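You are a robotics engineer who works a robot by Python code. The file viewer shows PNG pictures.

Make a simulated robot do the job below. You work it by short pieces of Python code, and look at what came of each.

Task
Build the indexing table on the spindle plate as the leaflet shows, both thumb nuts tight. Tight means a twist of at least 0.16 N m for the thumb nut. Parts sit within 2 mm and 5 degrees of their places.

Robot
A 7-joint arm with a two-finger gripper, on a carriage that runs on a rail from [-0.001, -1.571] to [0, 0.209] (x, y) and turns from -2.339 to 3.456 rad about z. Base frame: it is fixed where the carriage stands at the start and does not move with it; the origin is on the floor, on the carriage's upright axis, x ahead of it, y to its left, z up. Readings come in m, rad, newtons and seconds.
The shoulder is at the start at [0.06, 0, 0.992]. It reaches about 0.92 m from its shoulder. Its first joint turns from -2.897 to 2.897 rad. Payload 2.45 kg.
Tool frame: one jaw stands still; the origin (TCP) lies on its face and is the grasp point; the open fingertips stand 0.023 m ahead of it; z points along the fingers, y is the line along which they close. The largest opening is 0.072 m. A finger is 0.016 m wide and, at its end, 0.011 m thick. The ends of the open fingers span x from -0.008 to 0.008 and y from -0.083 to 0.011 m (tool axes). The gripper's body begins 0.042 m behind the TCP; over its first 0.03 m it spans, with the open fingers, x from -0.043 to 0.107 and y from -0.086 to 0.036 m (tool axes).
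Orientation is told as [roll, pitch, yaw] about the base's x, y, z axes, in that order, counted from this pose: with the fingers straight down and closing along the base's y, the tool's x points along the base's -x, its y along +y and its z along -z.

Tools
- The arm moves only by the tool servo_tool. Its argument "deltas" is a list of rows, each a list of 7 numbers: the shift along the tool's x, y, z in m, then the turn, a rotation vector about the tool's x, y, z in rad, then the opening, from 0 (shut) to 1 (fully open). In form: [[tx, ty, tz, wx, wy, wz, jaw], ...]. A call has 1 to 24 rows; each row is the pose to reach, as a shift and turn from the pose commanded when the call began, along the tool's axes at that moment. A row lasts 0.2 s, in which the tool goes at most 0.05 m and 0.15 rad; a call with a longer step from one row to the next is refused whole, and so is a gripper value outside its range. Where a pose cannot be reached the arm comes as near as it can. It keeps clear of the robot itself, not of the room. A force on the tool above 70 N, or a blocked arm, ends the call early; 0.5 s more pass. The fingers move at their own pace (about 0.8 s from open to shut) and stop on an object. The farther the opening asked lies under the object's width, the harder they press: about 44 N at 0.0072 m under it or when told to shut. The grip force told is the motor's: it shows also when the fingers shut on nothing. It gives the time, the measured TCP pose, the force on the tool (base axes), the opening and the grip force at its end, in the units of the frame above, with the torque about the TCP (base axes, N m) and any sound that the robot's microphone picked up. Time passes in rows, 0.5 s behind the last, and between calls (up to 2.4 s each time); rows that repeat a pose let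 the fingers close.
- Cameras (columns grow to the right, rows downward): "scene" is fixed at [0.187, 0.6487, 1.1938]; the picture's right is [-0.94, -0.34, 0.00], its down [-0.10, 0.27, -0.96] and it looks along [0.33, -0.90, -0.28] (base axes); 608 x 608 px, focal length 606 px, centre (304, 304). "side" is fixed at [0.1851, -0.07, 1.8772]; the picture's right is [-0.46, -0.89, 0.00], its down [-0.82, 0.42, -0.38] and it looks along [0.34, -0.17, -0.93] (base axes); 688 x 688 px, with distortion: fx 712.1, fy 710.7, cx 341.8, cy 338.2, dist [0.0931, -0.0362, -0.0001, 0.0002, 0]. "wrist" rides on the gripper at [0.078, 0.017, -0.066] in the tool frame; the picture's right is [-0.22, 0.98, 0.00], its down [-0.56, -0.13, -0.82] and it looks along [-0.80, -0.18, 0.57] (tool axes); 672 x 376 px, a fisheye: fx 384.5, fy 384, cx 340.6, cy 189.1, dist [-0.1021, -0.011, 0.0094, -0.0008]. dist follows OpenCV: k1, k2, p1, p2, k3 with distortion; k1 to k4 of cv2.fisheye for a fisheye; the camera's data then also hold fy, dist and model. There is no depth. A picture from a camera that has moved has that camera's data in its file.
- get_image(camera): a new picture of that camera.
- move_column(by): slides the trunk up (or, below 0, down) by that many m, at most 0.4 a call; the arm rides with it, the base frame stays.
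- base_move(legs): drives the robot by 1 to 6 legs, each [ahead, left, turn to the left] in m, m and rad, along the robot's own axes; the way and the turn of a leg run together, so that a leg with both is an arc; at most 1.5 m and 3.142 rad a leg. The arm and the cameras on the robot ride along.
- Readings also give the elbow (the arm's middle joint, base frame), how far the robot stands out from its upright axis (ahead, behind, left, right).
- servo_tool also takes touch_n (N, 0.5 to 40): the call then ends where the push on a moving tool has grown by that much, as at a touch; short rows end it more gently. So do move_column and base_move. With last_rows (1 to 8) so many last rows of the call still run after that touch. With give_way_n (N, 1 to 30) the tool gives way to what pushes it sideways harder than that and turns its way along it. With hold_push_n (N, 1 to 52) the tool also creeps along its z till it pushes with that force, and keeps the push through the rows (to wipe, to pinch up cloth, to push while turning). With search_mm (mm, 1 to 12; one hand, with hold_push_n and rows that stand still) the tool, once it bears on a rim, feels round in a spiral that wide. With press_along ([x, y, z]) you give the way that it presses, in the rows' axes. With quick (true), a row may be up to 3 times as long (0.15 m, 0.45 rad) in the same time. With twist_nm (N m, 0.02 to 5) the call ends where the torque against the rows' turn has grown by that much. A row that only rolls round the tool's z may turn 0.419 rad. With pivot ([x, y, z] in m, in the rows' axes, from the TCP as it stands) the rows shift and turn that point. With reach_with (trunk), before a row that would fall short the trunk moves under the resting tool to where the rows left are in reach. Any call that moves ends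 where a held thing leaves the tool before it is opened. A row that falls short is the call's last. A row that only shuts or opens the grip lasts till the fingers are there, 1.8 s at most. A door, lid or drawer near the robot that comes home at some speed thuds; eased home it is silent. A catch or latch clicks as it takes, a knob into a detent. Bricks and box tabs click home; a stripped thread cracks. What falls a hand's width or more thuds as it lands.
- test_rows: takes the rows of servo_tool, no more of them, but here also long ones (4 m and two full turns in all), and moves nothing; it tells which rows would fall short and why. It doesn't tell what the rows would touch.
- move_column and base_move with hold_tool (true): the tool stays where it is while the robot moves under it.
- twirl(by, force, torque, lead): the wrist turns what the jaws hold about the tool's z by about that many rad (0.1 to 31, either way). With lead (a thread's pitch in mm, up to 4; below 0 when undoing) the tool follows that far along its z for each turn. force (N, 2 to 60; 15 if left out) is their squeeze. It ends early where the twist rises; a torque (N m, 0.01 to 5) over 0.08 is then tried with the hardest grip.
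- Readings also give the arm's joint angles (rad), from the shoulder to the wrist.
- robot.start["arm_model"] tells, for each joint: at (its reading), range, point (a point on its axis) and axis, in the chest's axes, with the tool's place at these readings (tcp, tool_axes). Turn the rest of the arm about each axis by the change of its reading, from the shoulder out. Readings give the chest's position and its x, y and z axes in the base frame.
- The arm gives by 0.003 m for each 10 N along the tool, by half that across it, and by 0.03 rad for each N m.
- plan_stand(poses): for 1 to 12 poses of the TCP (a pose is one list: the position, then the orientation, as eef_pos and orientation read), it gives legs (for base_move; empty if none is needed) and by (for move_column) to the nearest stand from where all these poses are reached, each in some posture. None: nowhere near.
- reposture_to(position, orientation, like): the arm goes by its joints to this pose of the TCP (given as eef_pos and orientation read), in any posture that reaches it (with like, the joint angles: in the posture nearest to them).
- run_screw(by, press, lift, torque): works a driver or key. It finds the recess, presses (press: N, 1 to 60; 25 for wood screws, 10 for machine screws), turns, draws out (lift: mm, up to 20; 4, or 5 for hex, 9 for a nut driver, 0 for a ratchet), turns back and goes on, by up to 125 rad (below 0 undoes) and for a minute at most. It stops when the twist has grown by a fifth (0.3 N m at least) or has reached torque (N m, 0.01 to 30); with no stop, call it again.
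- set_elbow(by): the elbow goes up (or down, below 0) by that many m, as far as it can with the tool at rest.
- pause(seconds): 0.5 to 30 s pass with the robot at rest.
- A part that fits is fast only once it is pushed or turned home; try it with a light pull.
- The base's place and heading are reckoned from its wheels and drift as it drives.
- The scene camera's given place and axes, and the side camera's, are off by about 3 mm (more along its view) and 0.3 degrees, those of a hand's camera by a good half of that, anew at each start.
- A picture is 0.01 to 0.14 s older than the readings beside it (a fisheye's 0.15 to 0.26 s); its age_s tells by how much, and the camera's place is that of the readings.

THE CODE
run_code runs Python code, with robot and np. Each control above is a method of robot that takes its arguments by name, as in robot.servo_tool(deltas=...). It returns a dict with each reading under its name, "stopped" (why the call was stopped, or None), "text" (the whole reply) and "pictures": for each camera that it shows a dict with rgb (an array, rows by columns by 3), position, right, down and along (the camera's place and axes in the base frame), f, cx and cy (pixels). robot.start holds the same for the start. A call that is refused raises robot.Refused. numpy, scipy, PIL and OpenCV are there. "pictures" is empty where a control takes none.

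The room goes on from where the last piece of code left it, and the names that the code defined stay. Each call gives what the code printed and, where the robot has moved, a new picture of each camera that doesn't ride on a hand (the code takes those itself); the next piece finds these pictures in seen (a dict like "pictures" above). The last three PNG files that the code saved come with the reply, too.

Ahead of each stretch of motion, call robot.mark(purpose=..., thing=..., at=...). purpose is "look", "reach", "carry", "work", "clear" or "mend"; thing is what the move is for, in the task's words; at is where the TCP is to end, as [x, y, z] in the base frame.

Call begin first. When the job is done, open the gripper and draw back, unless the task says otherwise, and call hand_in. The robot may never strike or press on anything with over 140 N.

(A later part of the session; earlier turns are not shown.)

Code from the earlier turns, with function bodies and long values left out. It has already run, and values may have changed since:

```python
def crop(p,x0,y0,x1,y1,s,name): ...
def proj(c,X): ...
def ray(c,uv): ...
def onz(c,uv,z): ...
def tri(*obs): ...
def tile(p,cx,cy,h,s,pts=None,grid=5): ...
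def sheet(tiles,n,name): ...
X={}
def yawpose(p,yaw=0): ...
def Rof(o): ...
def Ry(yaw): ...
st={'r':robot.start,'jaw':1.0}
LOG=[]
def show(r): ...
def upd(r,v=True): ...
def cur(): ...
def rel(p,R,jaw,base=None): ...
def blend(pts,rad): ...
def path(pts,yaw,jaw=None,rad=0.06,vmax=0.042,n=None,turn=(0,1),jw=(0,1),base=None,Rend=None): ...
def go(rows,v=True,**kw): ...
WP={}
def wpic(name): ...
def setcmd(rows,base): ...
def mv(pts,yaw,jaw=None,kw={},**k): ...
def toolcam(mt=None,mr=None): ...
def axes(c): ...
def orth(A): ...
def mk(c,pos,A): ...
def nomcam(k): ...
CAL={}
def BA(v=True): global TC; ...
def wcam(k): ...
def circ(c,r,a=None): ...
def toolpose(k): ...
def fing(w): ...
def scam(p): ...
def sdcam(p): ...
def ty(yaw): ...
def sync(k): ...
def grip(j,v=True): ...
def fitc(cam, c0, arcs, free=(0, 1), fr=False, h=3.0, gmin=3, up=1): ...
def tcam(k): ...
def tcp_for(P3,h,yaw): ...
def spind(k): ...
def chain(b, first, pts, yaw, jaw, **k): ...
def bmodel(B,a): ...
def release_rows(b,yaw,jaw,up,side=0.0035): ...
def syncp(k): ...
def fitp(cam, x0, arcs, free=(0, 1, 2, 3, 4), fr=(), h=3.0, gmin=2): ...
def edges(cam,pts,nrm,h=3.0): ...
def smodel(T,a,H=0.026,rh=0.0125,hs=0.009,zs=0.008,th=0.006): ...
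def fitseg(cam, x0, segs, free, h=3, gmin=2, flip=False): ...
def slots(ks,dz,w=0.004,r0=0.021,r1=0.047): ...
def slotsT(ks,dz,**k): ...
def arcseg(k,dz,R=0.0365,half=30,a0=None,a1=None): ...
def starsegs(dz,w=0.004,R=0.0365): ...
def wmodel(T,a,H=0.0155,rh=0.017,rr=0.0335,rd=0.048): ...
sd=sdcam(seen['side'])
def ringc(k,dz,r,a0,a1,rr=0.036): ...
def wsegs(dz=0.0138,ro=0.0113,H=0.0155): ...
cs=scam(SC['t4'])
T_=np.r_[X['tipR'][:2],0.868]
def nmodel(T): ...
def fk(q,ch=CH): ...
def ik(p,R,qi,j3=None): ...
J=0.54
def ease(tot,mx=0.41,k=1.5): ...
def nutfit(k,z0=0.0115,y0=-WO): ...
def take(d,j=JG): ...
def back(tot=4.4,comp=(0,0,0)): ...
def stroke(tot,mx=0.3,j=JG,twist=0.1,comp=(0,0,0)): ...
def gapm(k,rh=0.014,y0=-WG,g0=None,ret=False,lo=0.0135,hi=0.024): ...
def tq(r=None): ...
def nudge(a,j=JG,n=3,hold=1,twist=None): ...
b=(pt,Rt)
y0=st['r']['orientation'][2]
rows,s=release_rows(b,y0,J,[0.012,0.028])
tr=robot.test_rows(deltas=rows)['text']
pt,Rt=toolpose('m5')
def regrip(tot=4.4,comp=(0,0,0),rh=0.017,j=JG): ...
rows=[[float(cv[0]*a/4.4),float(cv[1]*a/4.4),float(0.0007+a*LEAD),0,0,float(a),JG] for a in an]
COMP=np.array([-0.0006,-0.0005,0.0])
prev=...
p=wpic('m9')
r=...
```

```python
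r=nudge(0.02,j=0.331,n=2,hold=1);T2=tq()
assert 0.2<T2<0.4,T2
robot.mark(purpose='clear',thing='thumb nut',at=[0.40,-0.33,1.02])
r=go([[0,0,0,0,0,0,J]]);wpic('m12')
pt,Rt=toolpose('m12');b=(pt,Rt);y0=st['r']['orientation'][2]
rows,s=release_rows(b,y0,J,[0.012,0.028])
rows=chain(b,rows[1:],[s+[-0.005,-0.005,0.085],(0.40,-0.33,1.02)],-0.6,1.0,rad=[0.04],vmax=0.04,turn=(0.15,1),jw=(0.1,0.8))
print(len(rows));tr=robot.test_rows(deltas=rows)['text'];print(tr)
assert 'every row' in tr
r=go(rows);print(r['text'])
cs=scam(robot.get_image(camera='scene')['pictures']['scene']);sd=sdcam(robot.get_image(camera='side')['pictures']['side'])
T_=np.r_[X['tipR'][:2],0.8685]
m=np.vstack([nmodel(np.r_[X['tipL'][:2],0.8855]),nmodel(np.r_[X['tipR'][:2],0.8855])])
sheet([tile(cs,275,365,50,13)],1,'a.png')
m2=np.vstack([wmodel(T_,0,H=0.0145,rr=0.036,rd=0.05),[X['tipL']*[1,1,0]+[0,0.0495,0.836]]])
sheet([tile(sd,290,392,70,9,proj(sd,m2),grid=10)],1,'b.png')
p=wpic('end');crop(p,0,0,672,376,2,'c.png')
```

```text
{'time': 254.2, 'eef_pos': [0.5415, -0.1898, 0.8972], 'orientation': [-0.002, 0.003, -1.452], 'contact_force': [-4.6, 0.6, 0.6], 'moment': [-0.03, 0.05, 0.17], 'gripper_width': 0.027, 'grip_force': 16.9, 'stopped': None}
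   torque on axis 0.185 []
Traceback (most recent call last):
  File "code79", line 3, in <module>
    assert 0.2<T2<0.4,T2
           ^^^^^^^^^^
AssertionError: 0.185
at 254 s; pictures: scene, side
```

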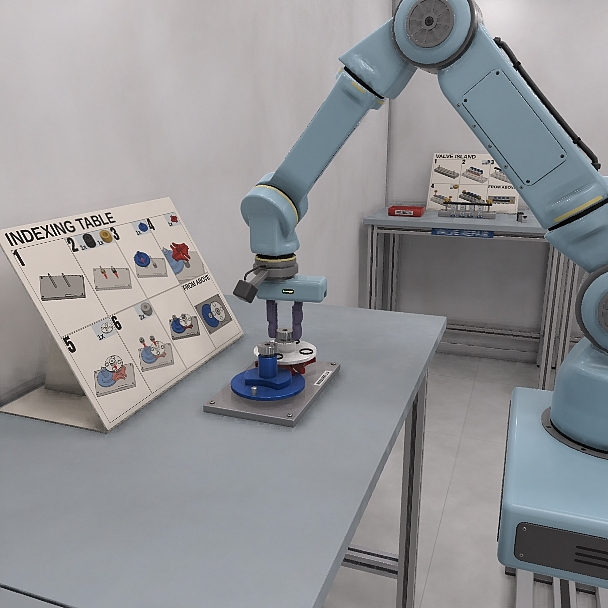

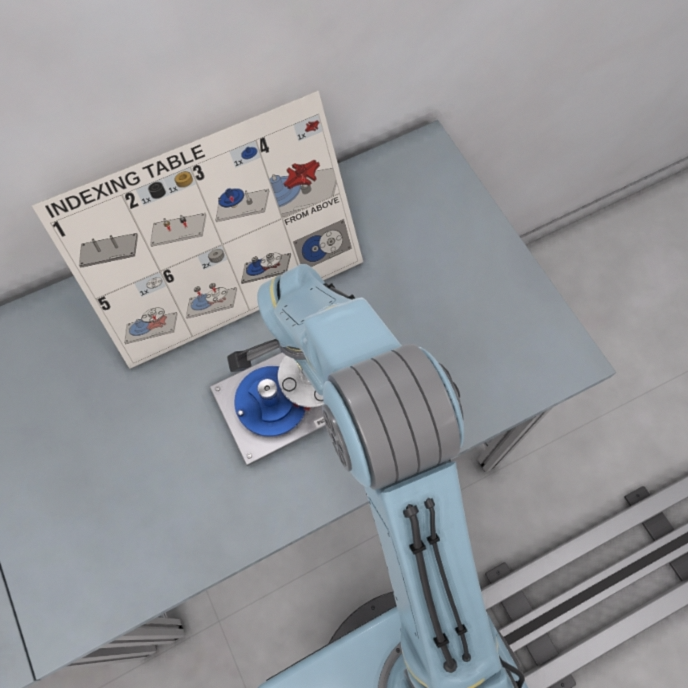

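```python
wpic('m11')
for i in range(3):
    r=upd(robot.pause(seconds=0.5));print(tq(),r.get('mean force'))
sheet([tile(WP[k],300,105,50,9,grid=10) for k in('m10','m11')],2,'b.png')
```

```text
cam in tool [ 0.0771  0.0178 -0.0661] [-0.7999 -0.1792  0.5728]
{'time': 254.7, 'eef_pos': [0.5415, -0.1898, 0.8972], 'orientation': [-0.002, 0.003, -1.452], 'contact_force': [-4.2, 0.3, -0.4], 'moment': [0.02, 0.01, 0.15], 'gripper_width': 0.027, 'grip_force': 16.8, 'stopped': None}
0.16 [-3.75, 0.28, 0.0]
{'time': 255.2, 'eef_pos': [0.5415, -0.1899, 0.8972], 'orientation': [-0.002, 0.003, -1.452], 'contact_force': [-4.2, 1.0, 0.6], 'moment': [0.02, -0.02, 0.15], 'gripper_width': 0.027, 'grip_force': 16.5, 'stopped': None}
0.159 [-4.12, 0.17, 0.24]
{'time': 255.7, 'eef_pos': [0.5415, -0.1899, 0.8972], 'orientation': [-0.002, 0.003, -1.452], 'contact_force': [-3.6, 0.6, 0.5], 'moment': [-0.02, 0.0, 0.16], 'gripper_width': 0.027, 'grip_force': 16.5, 'stopped': None}
0.174 [-3.74, 0.57, 0.38]
at 256 s; pictures: scene, side, b.png
```

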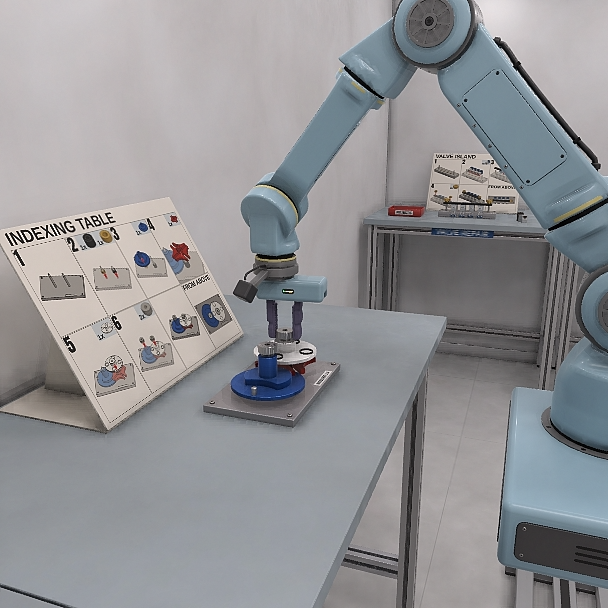

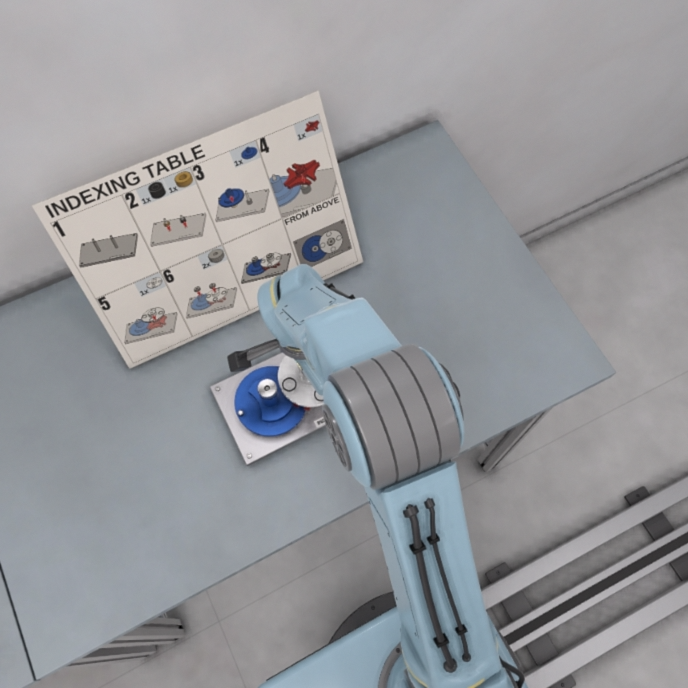

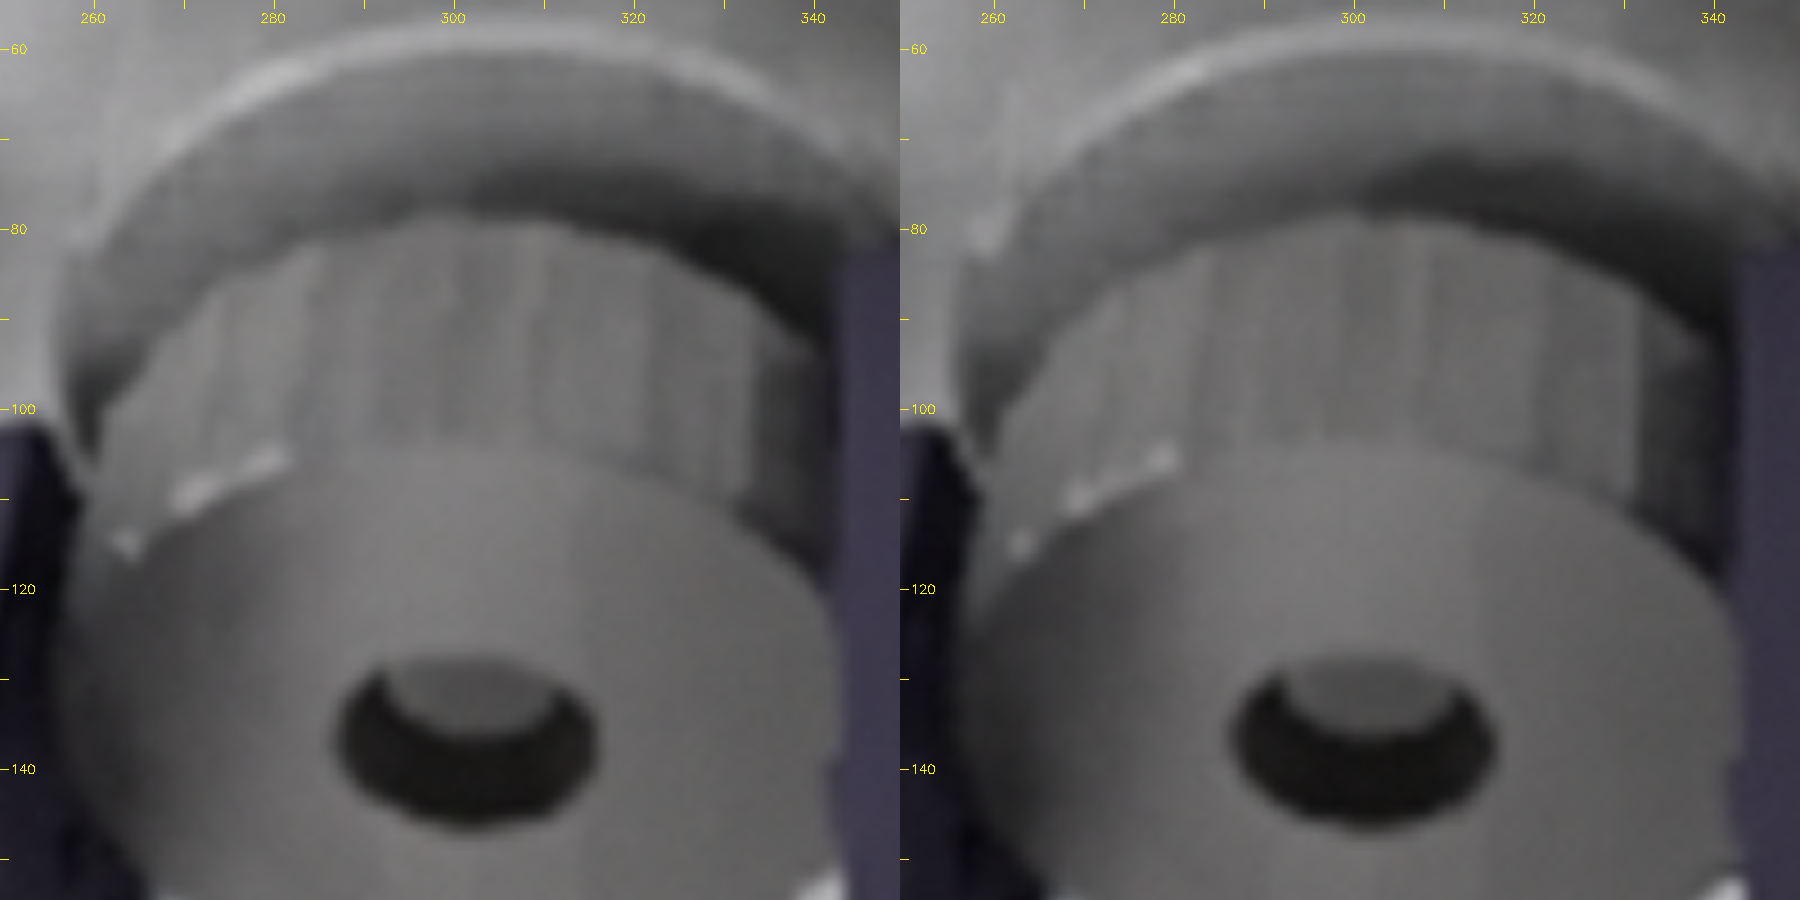

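```python
robot.mark(purpose='work',thing='thumb nut',at=[0.541,-0.19,0.897])
JT=0.312
r=go([[0,-0.0006,0,0,0,0,0.331],[0,-0.0006,0,0,0,0,JT]]);print(tq());wpic('m13')
r=nudge(0.04,j=JT,n=3,hold=3);print(r.get('mean force'));wpic('m14')
r=upd(robot.pause(seconds=0.5));print(tq())
sheet([tile(WP[k],300,105,50,7,grid=10) for k in('m13','m14')],2,'a.png')
```

```text
{'time': 256.4, 'eef_pos': [0.5413, -0.1899, 0.8972], 'orientation': [-0.001, 0.003, -1.454], 'contact_force': [-0.4, 0.1, 0.2], 'moment': [0.0, -0.01, 0.26], 'gripper_width': 0.0265, 'grip_force': 25.5, 'stopped': None}
0.262
cam in tool [ 0.0771  0.0178 -0.0661] [-0.7996 -0.1797  0.5729]
{'time': 257.7, 'eef_pos': [0.5402, -0.1904, 0.8977], 'orientation': [0.0, 0.002, -1.492], 'contact_force': [0.1, -1.4, -1.3], 'moment': [0.01, -0.01, 0.25], 'gripper_width': 0.0265, 'grip_force': 25.8, 'stopped': None}
   torque on axis 0.229 []
[0.33, -1.5, -0.06]
cam in tool [ 0.0782  0.0171 -0.0647] [-0.7997 -0.1788  0.5733]
{'time': 258.2, 'eef_pos': [0.5402, -0.1904, 0.8977], 'orientation': [0.0, 0.002, -1.492], 'contact_force': [0.3, -1.7, -1.0], 'moment': [0.01, 0.0, 0.23], 'gripper_width': 0.0265, 'grip_force': 25.0, 'stopped': None}
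0.214
at 258 s; pictures: scene, side, a.png
```

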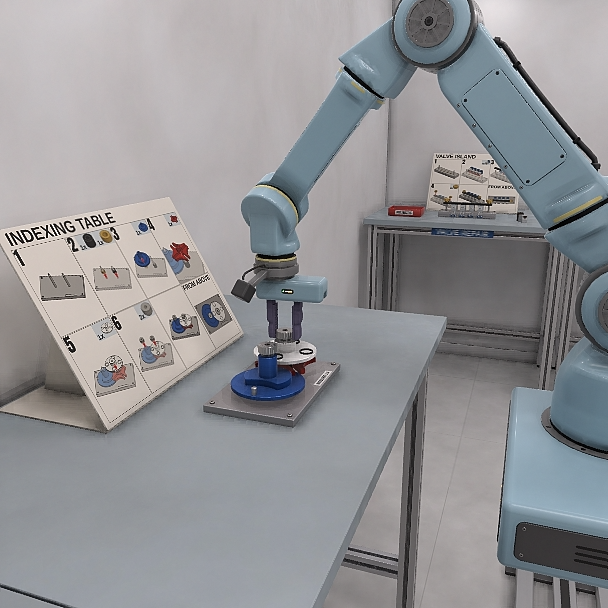

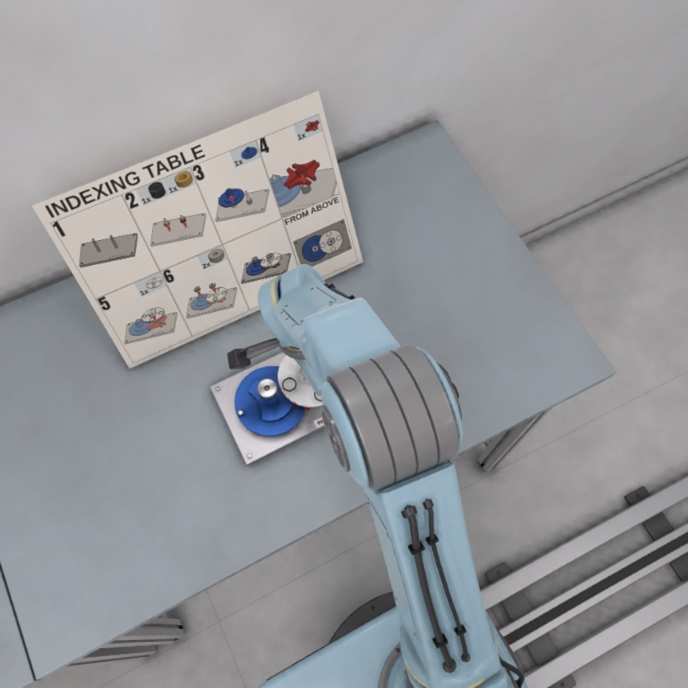

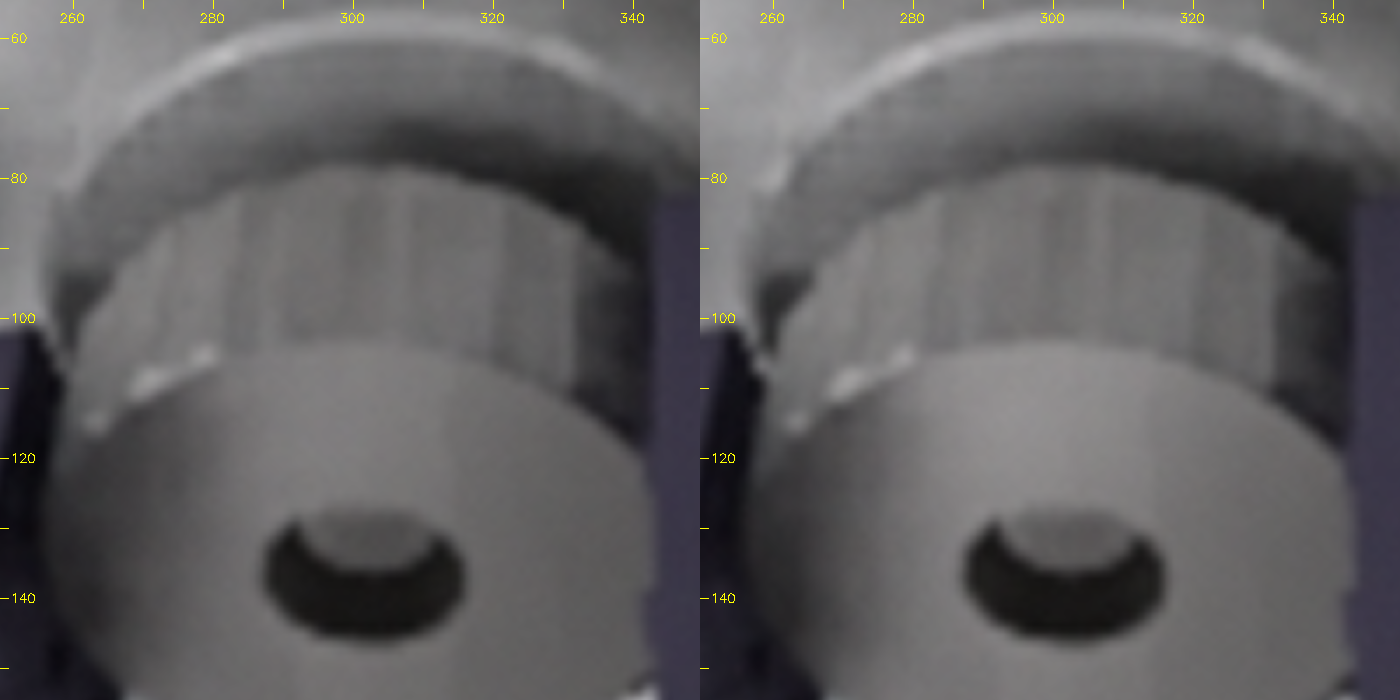

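```python
known=('time','eef_pos','orientation','contact_force','moment','gripper_width','grip_force','joint angles','elbow','trunk','robot x','stands out','chest','joints allow','mean force','stopped in row')
print({l for x in LOG for l in x['text'].split('\n') if not l.startswith(known)})
robot.mark(purpose='clear',thing='thumb nut',at=[0.40,-0.33,1.02])
r=go([[0,0,0,0,0,0,J]]);wpic('m15')
pt,Rt=toolpose('m15');b=(pt,Rt);y0=st['r']['orientation'][2]
rows,s=release_rows(b,y0,J,[0.012,0.028])
rows=chain(b,rows[1:],[s+[-0.005,-0.005,0.085],(0.40,-0.33,1.02)],-0.6,1.0,rad=[0.04],vmax=0.04,turn=(0.15,1),jw=(0.1,0.8))
print(len(rows));tr=robot.test_rows(deltas=rows)['text'];print(tr)
assert 'every row' in tr
r=go(rows);print(r['text'])
cs=scam(robot.get_image(camera='scene')['pictures']['scene']);sd=sdcam(robot.get_image(camera='side')['pictures']['side'])
T_=np.r_[X['tipR'][:2],0.8685]
sheet([tile(cs,275,365,50,13)],1,'a.png')
m2=np.vstack([wmodel(T_,0,H=0.0145,rr=0.036,rd=0.05),[X['tipL']*[1,1,0]+[0,0.0495,0.836]]])
sheet([tile(sd,290,392,70,9,proj(sd,m2),grid=10)],1,'b.png')
p=wpic('end');crop(p,0,0,672,376,2,'c.png')
```

```text
{'fingers rolled: 5.219', 'strokes: 7', 'stopped: the arm has no room for the strokes'}
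{'time': 258.8, 'eef_pos': [0.5406, -0.1903, 0.8977], 'orientation': [-0.003, 0.002, -1.5], 'contact_force': [1.1, -0.1, 0.1], 'moment': [0.0, -0.05, 0.01], 'gripper_width': 0.0384, 'grip_force': 0.1, 'stopped': None}
cam in tool [ 0.0767  0.0183 -0.0656] [-0.7998 -0.1761  0.5739]
15
every row is in reach
{'time': 262.2, 'eef_pos': [0.398, -0.3305, 1.0215], 'orientation': [0.0, -0.002, -0.597], 'contact_force': [-1.3, 0.0, -0.3], 'moment': [0.0, -0.03, 0.0], 'gripper_width': 0.0698, 'grip_force': 0.0, 'stopped': None}
time: 262.2
eef_pos: [0.398, -0.3305, 1.0215]
orientation: [0.0, -0.002, -0.597]
contact_force: [-1.3, 0.0, -0.3]
moment: [0.0, -0.03, 0.0]
gripper_width: 0.0698
grip_force: 0.0
joint angles: [0.606, 0.188, 0.131, 2.094, -0.302, 1.002, -0.124]
elbow: [0.1546, -0.2079, 1.3841]
joints allow a turn about the tool's z of: [3.316, -3.491]
trunk travel left (down, up): [-0.475, 0.115]
robot x, y, heading: [-0.0016, -0.1506, 0.002]
stands out: [0.463, 0.228, 0.568, 1.632]
chest position: [-0.0005, -0.1492, 0.9926]
chest axes: [[1.0, 0.0, 0.0], [0.0, 1.0, 0.0001], [0.0, -0.0001, 1.0]]
cam in tool [ 0.0762  0.0185 -0.0626] [-0.8001 -0.1785  0.5726]
at 262 s; pictures: scene, side, a.png, b.png, c.png
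```

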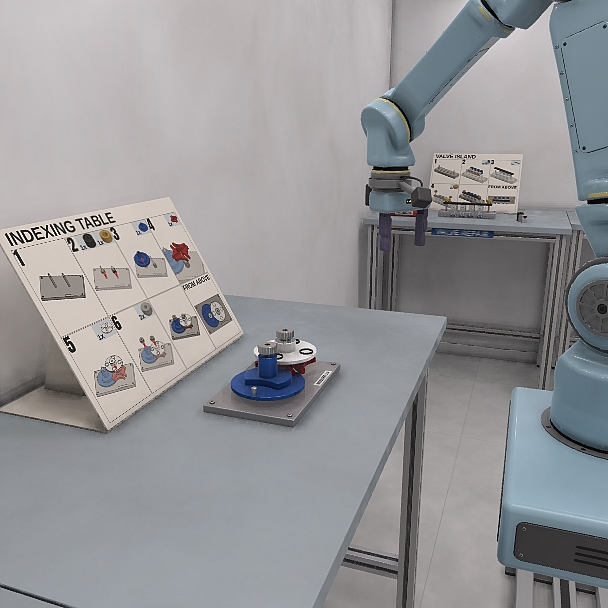

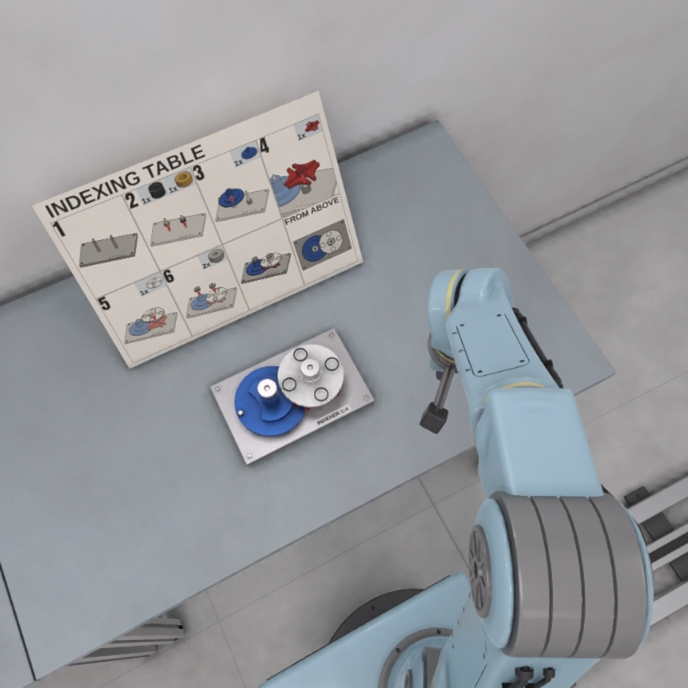

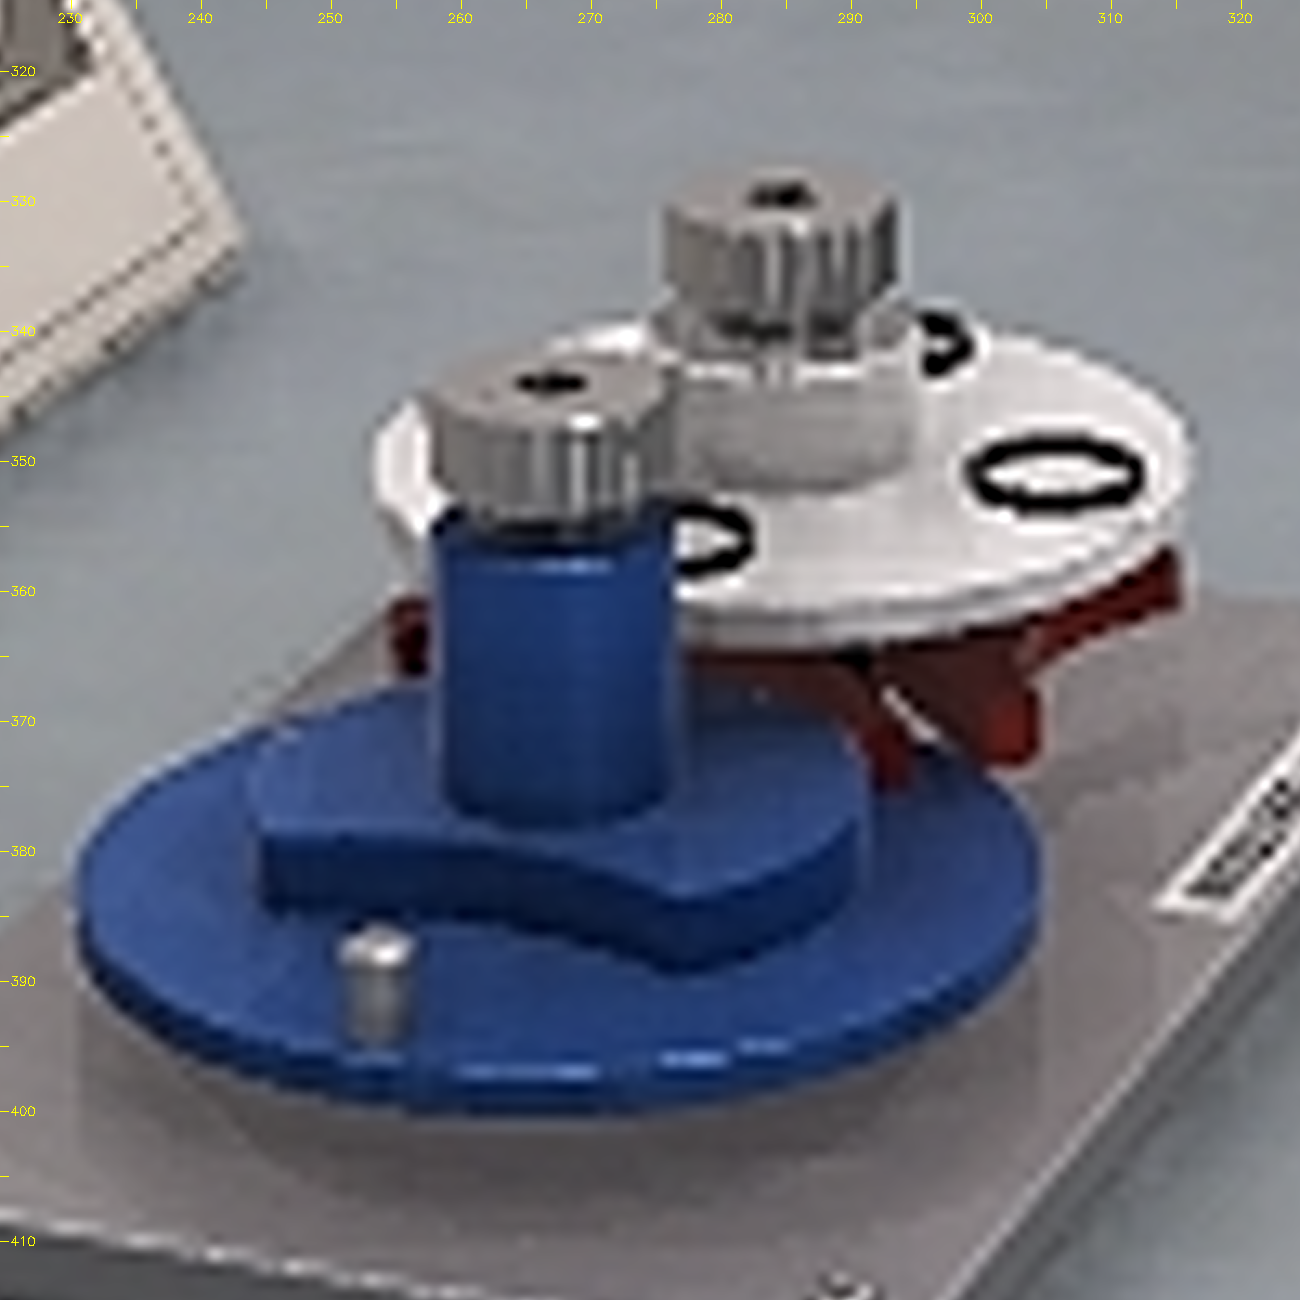

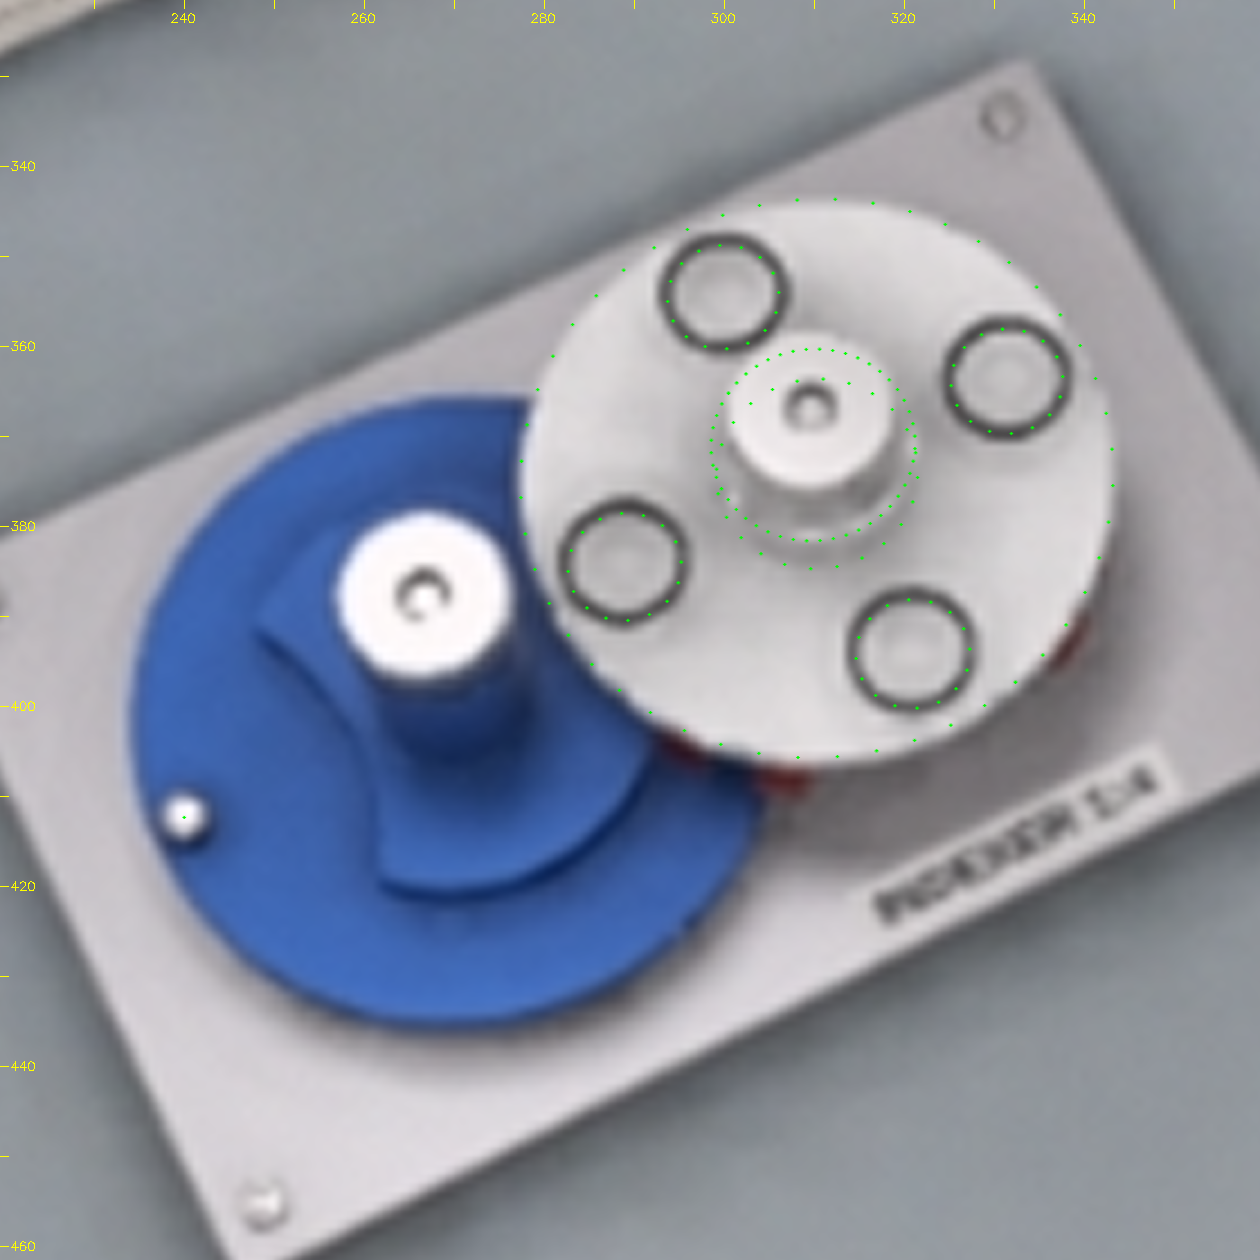

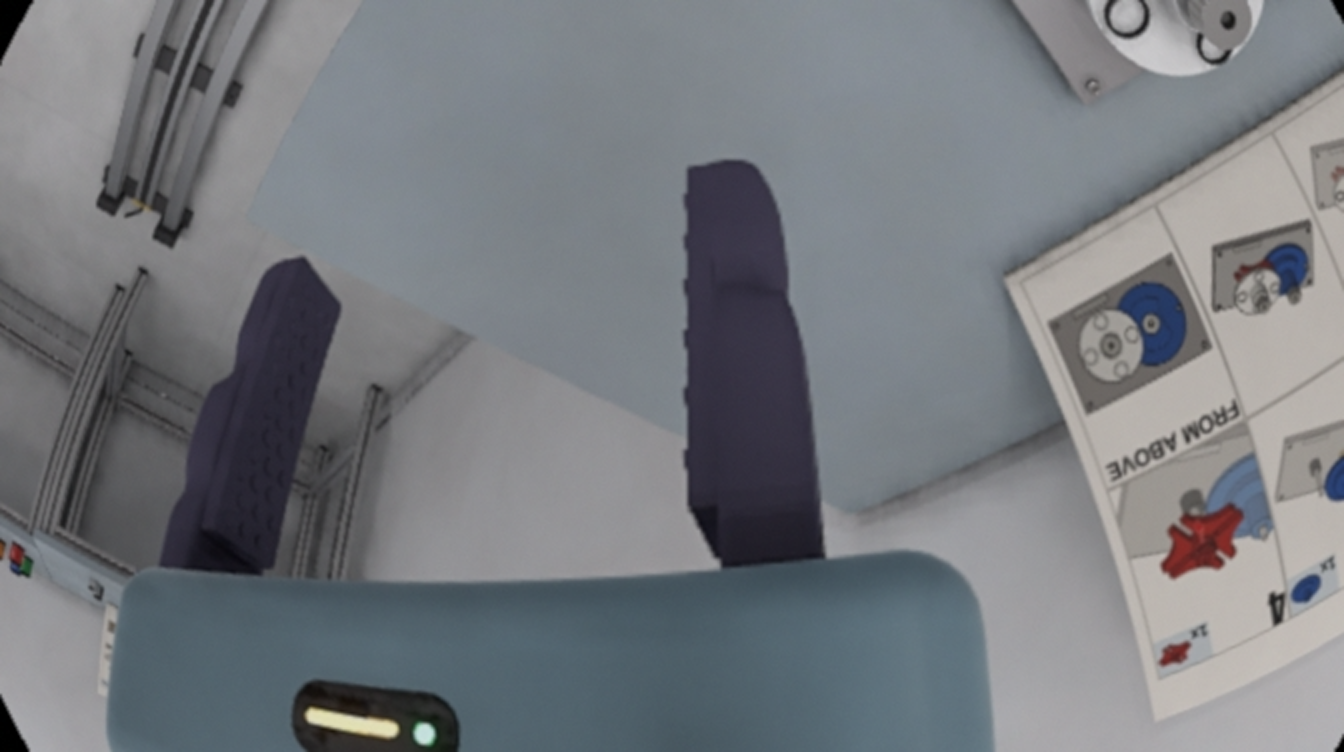

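Request:
hand_in()

```text
Handed in.
```

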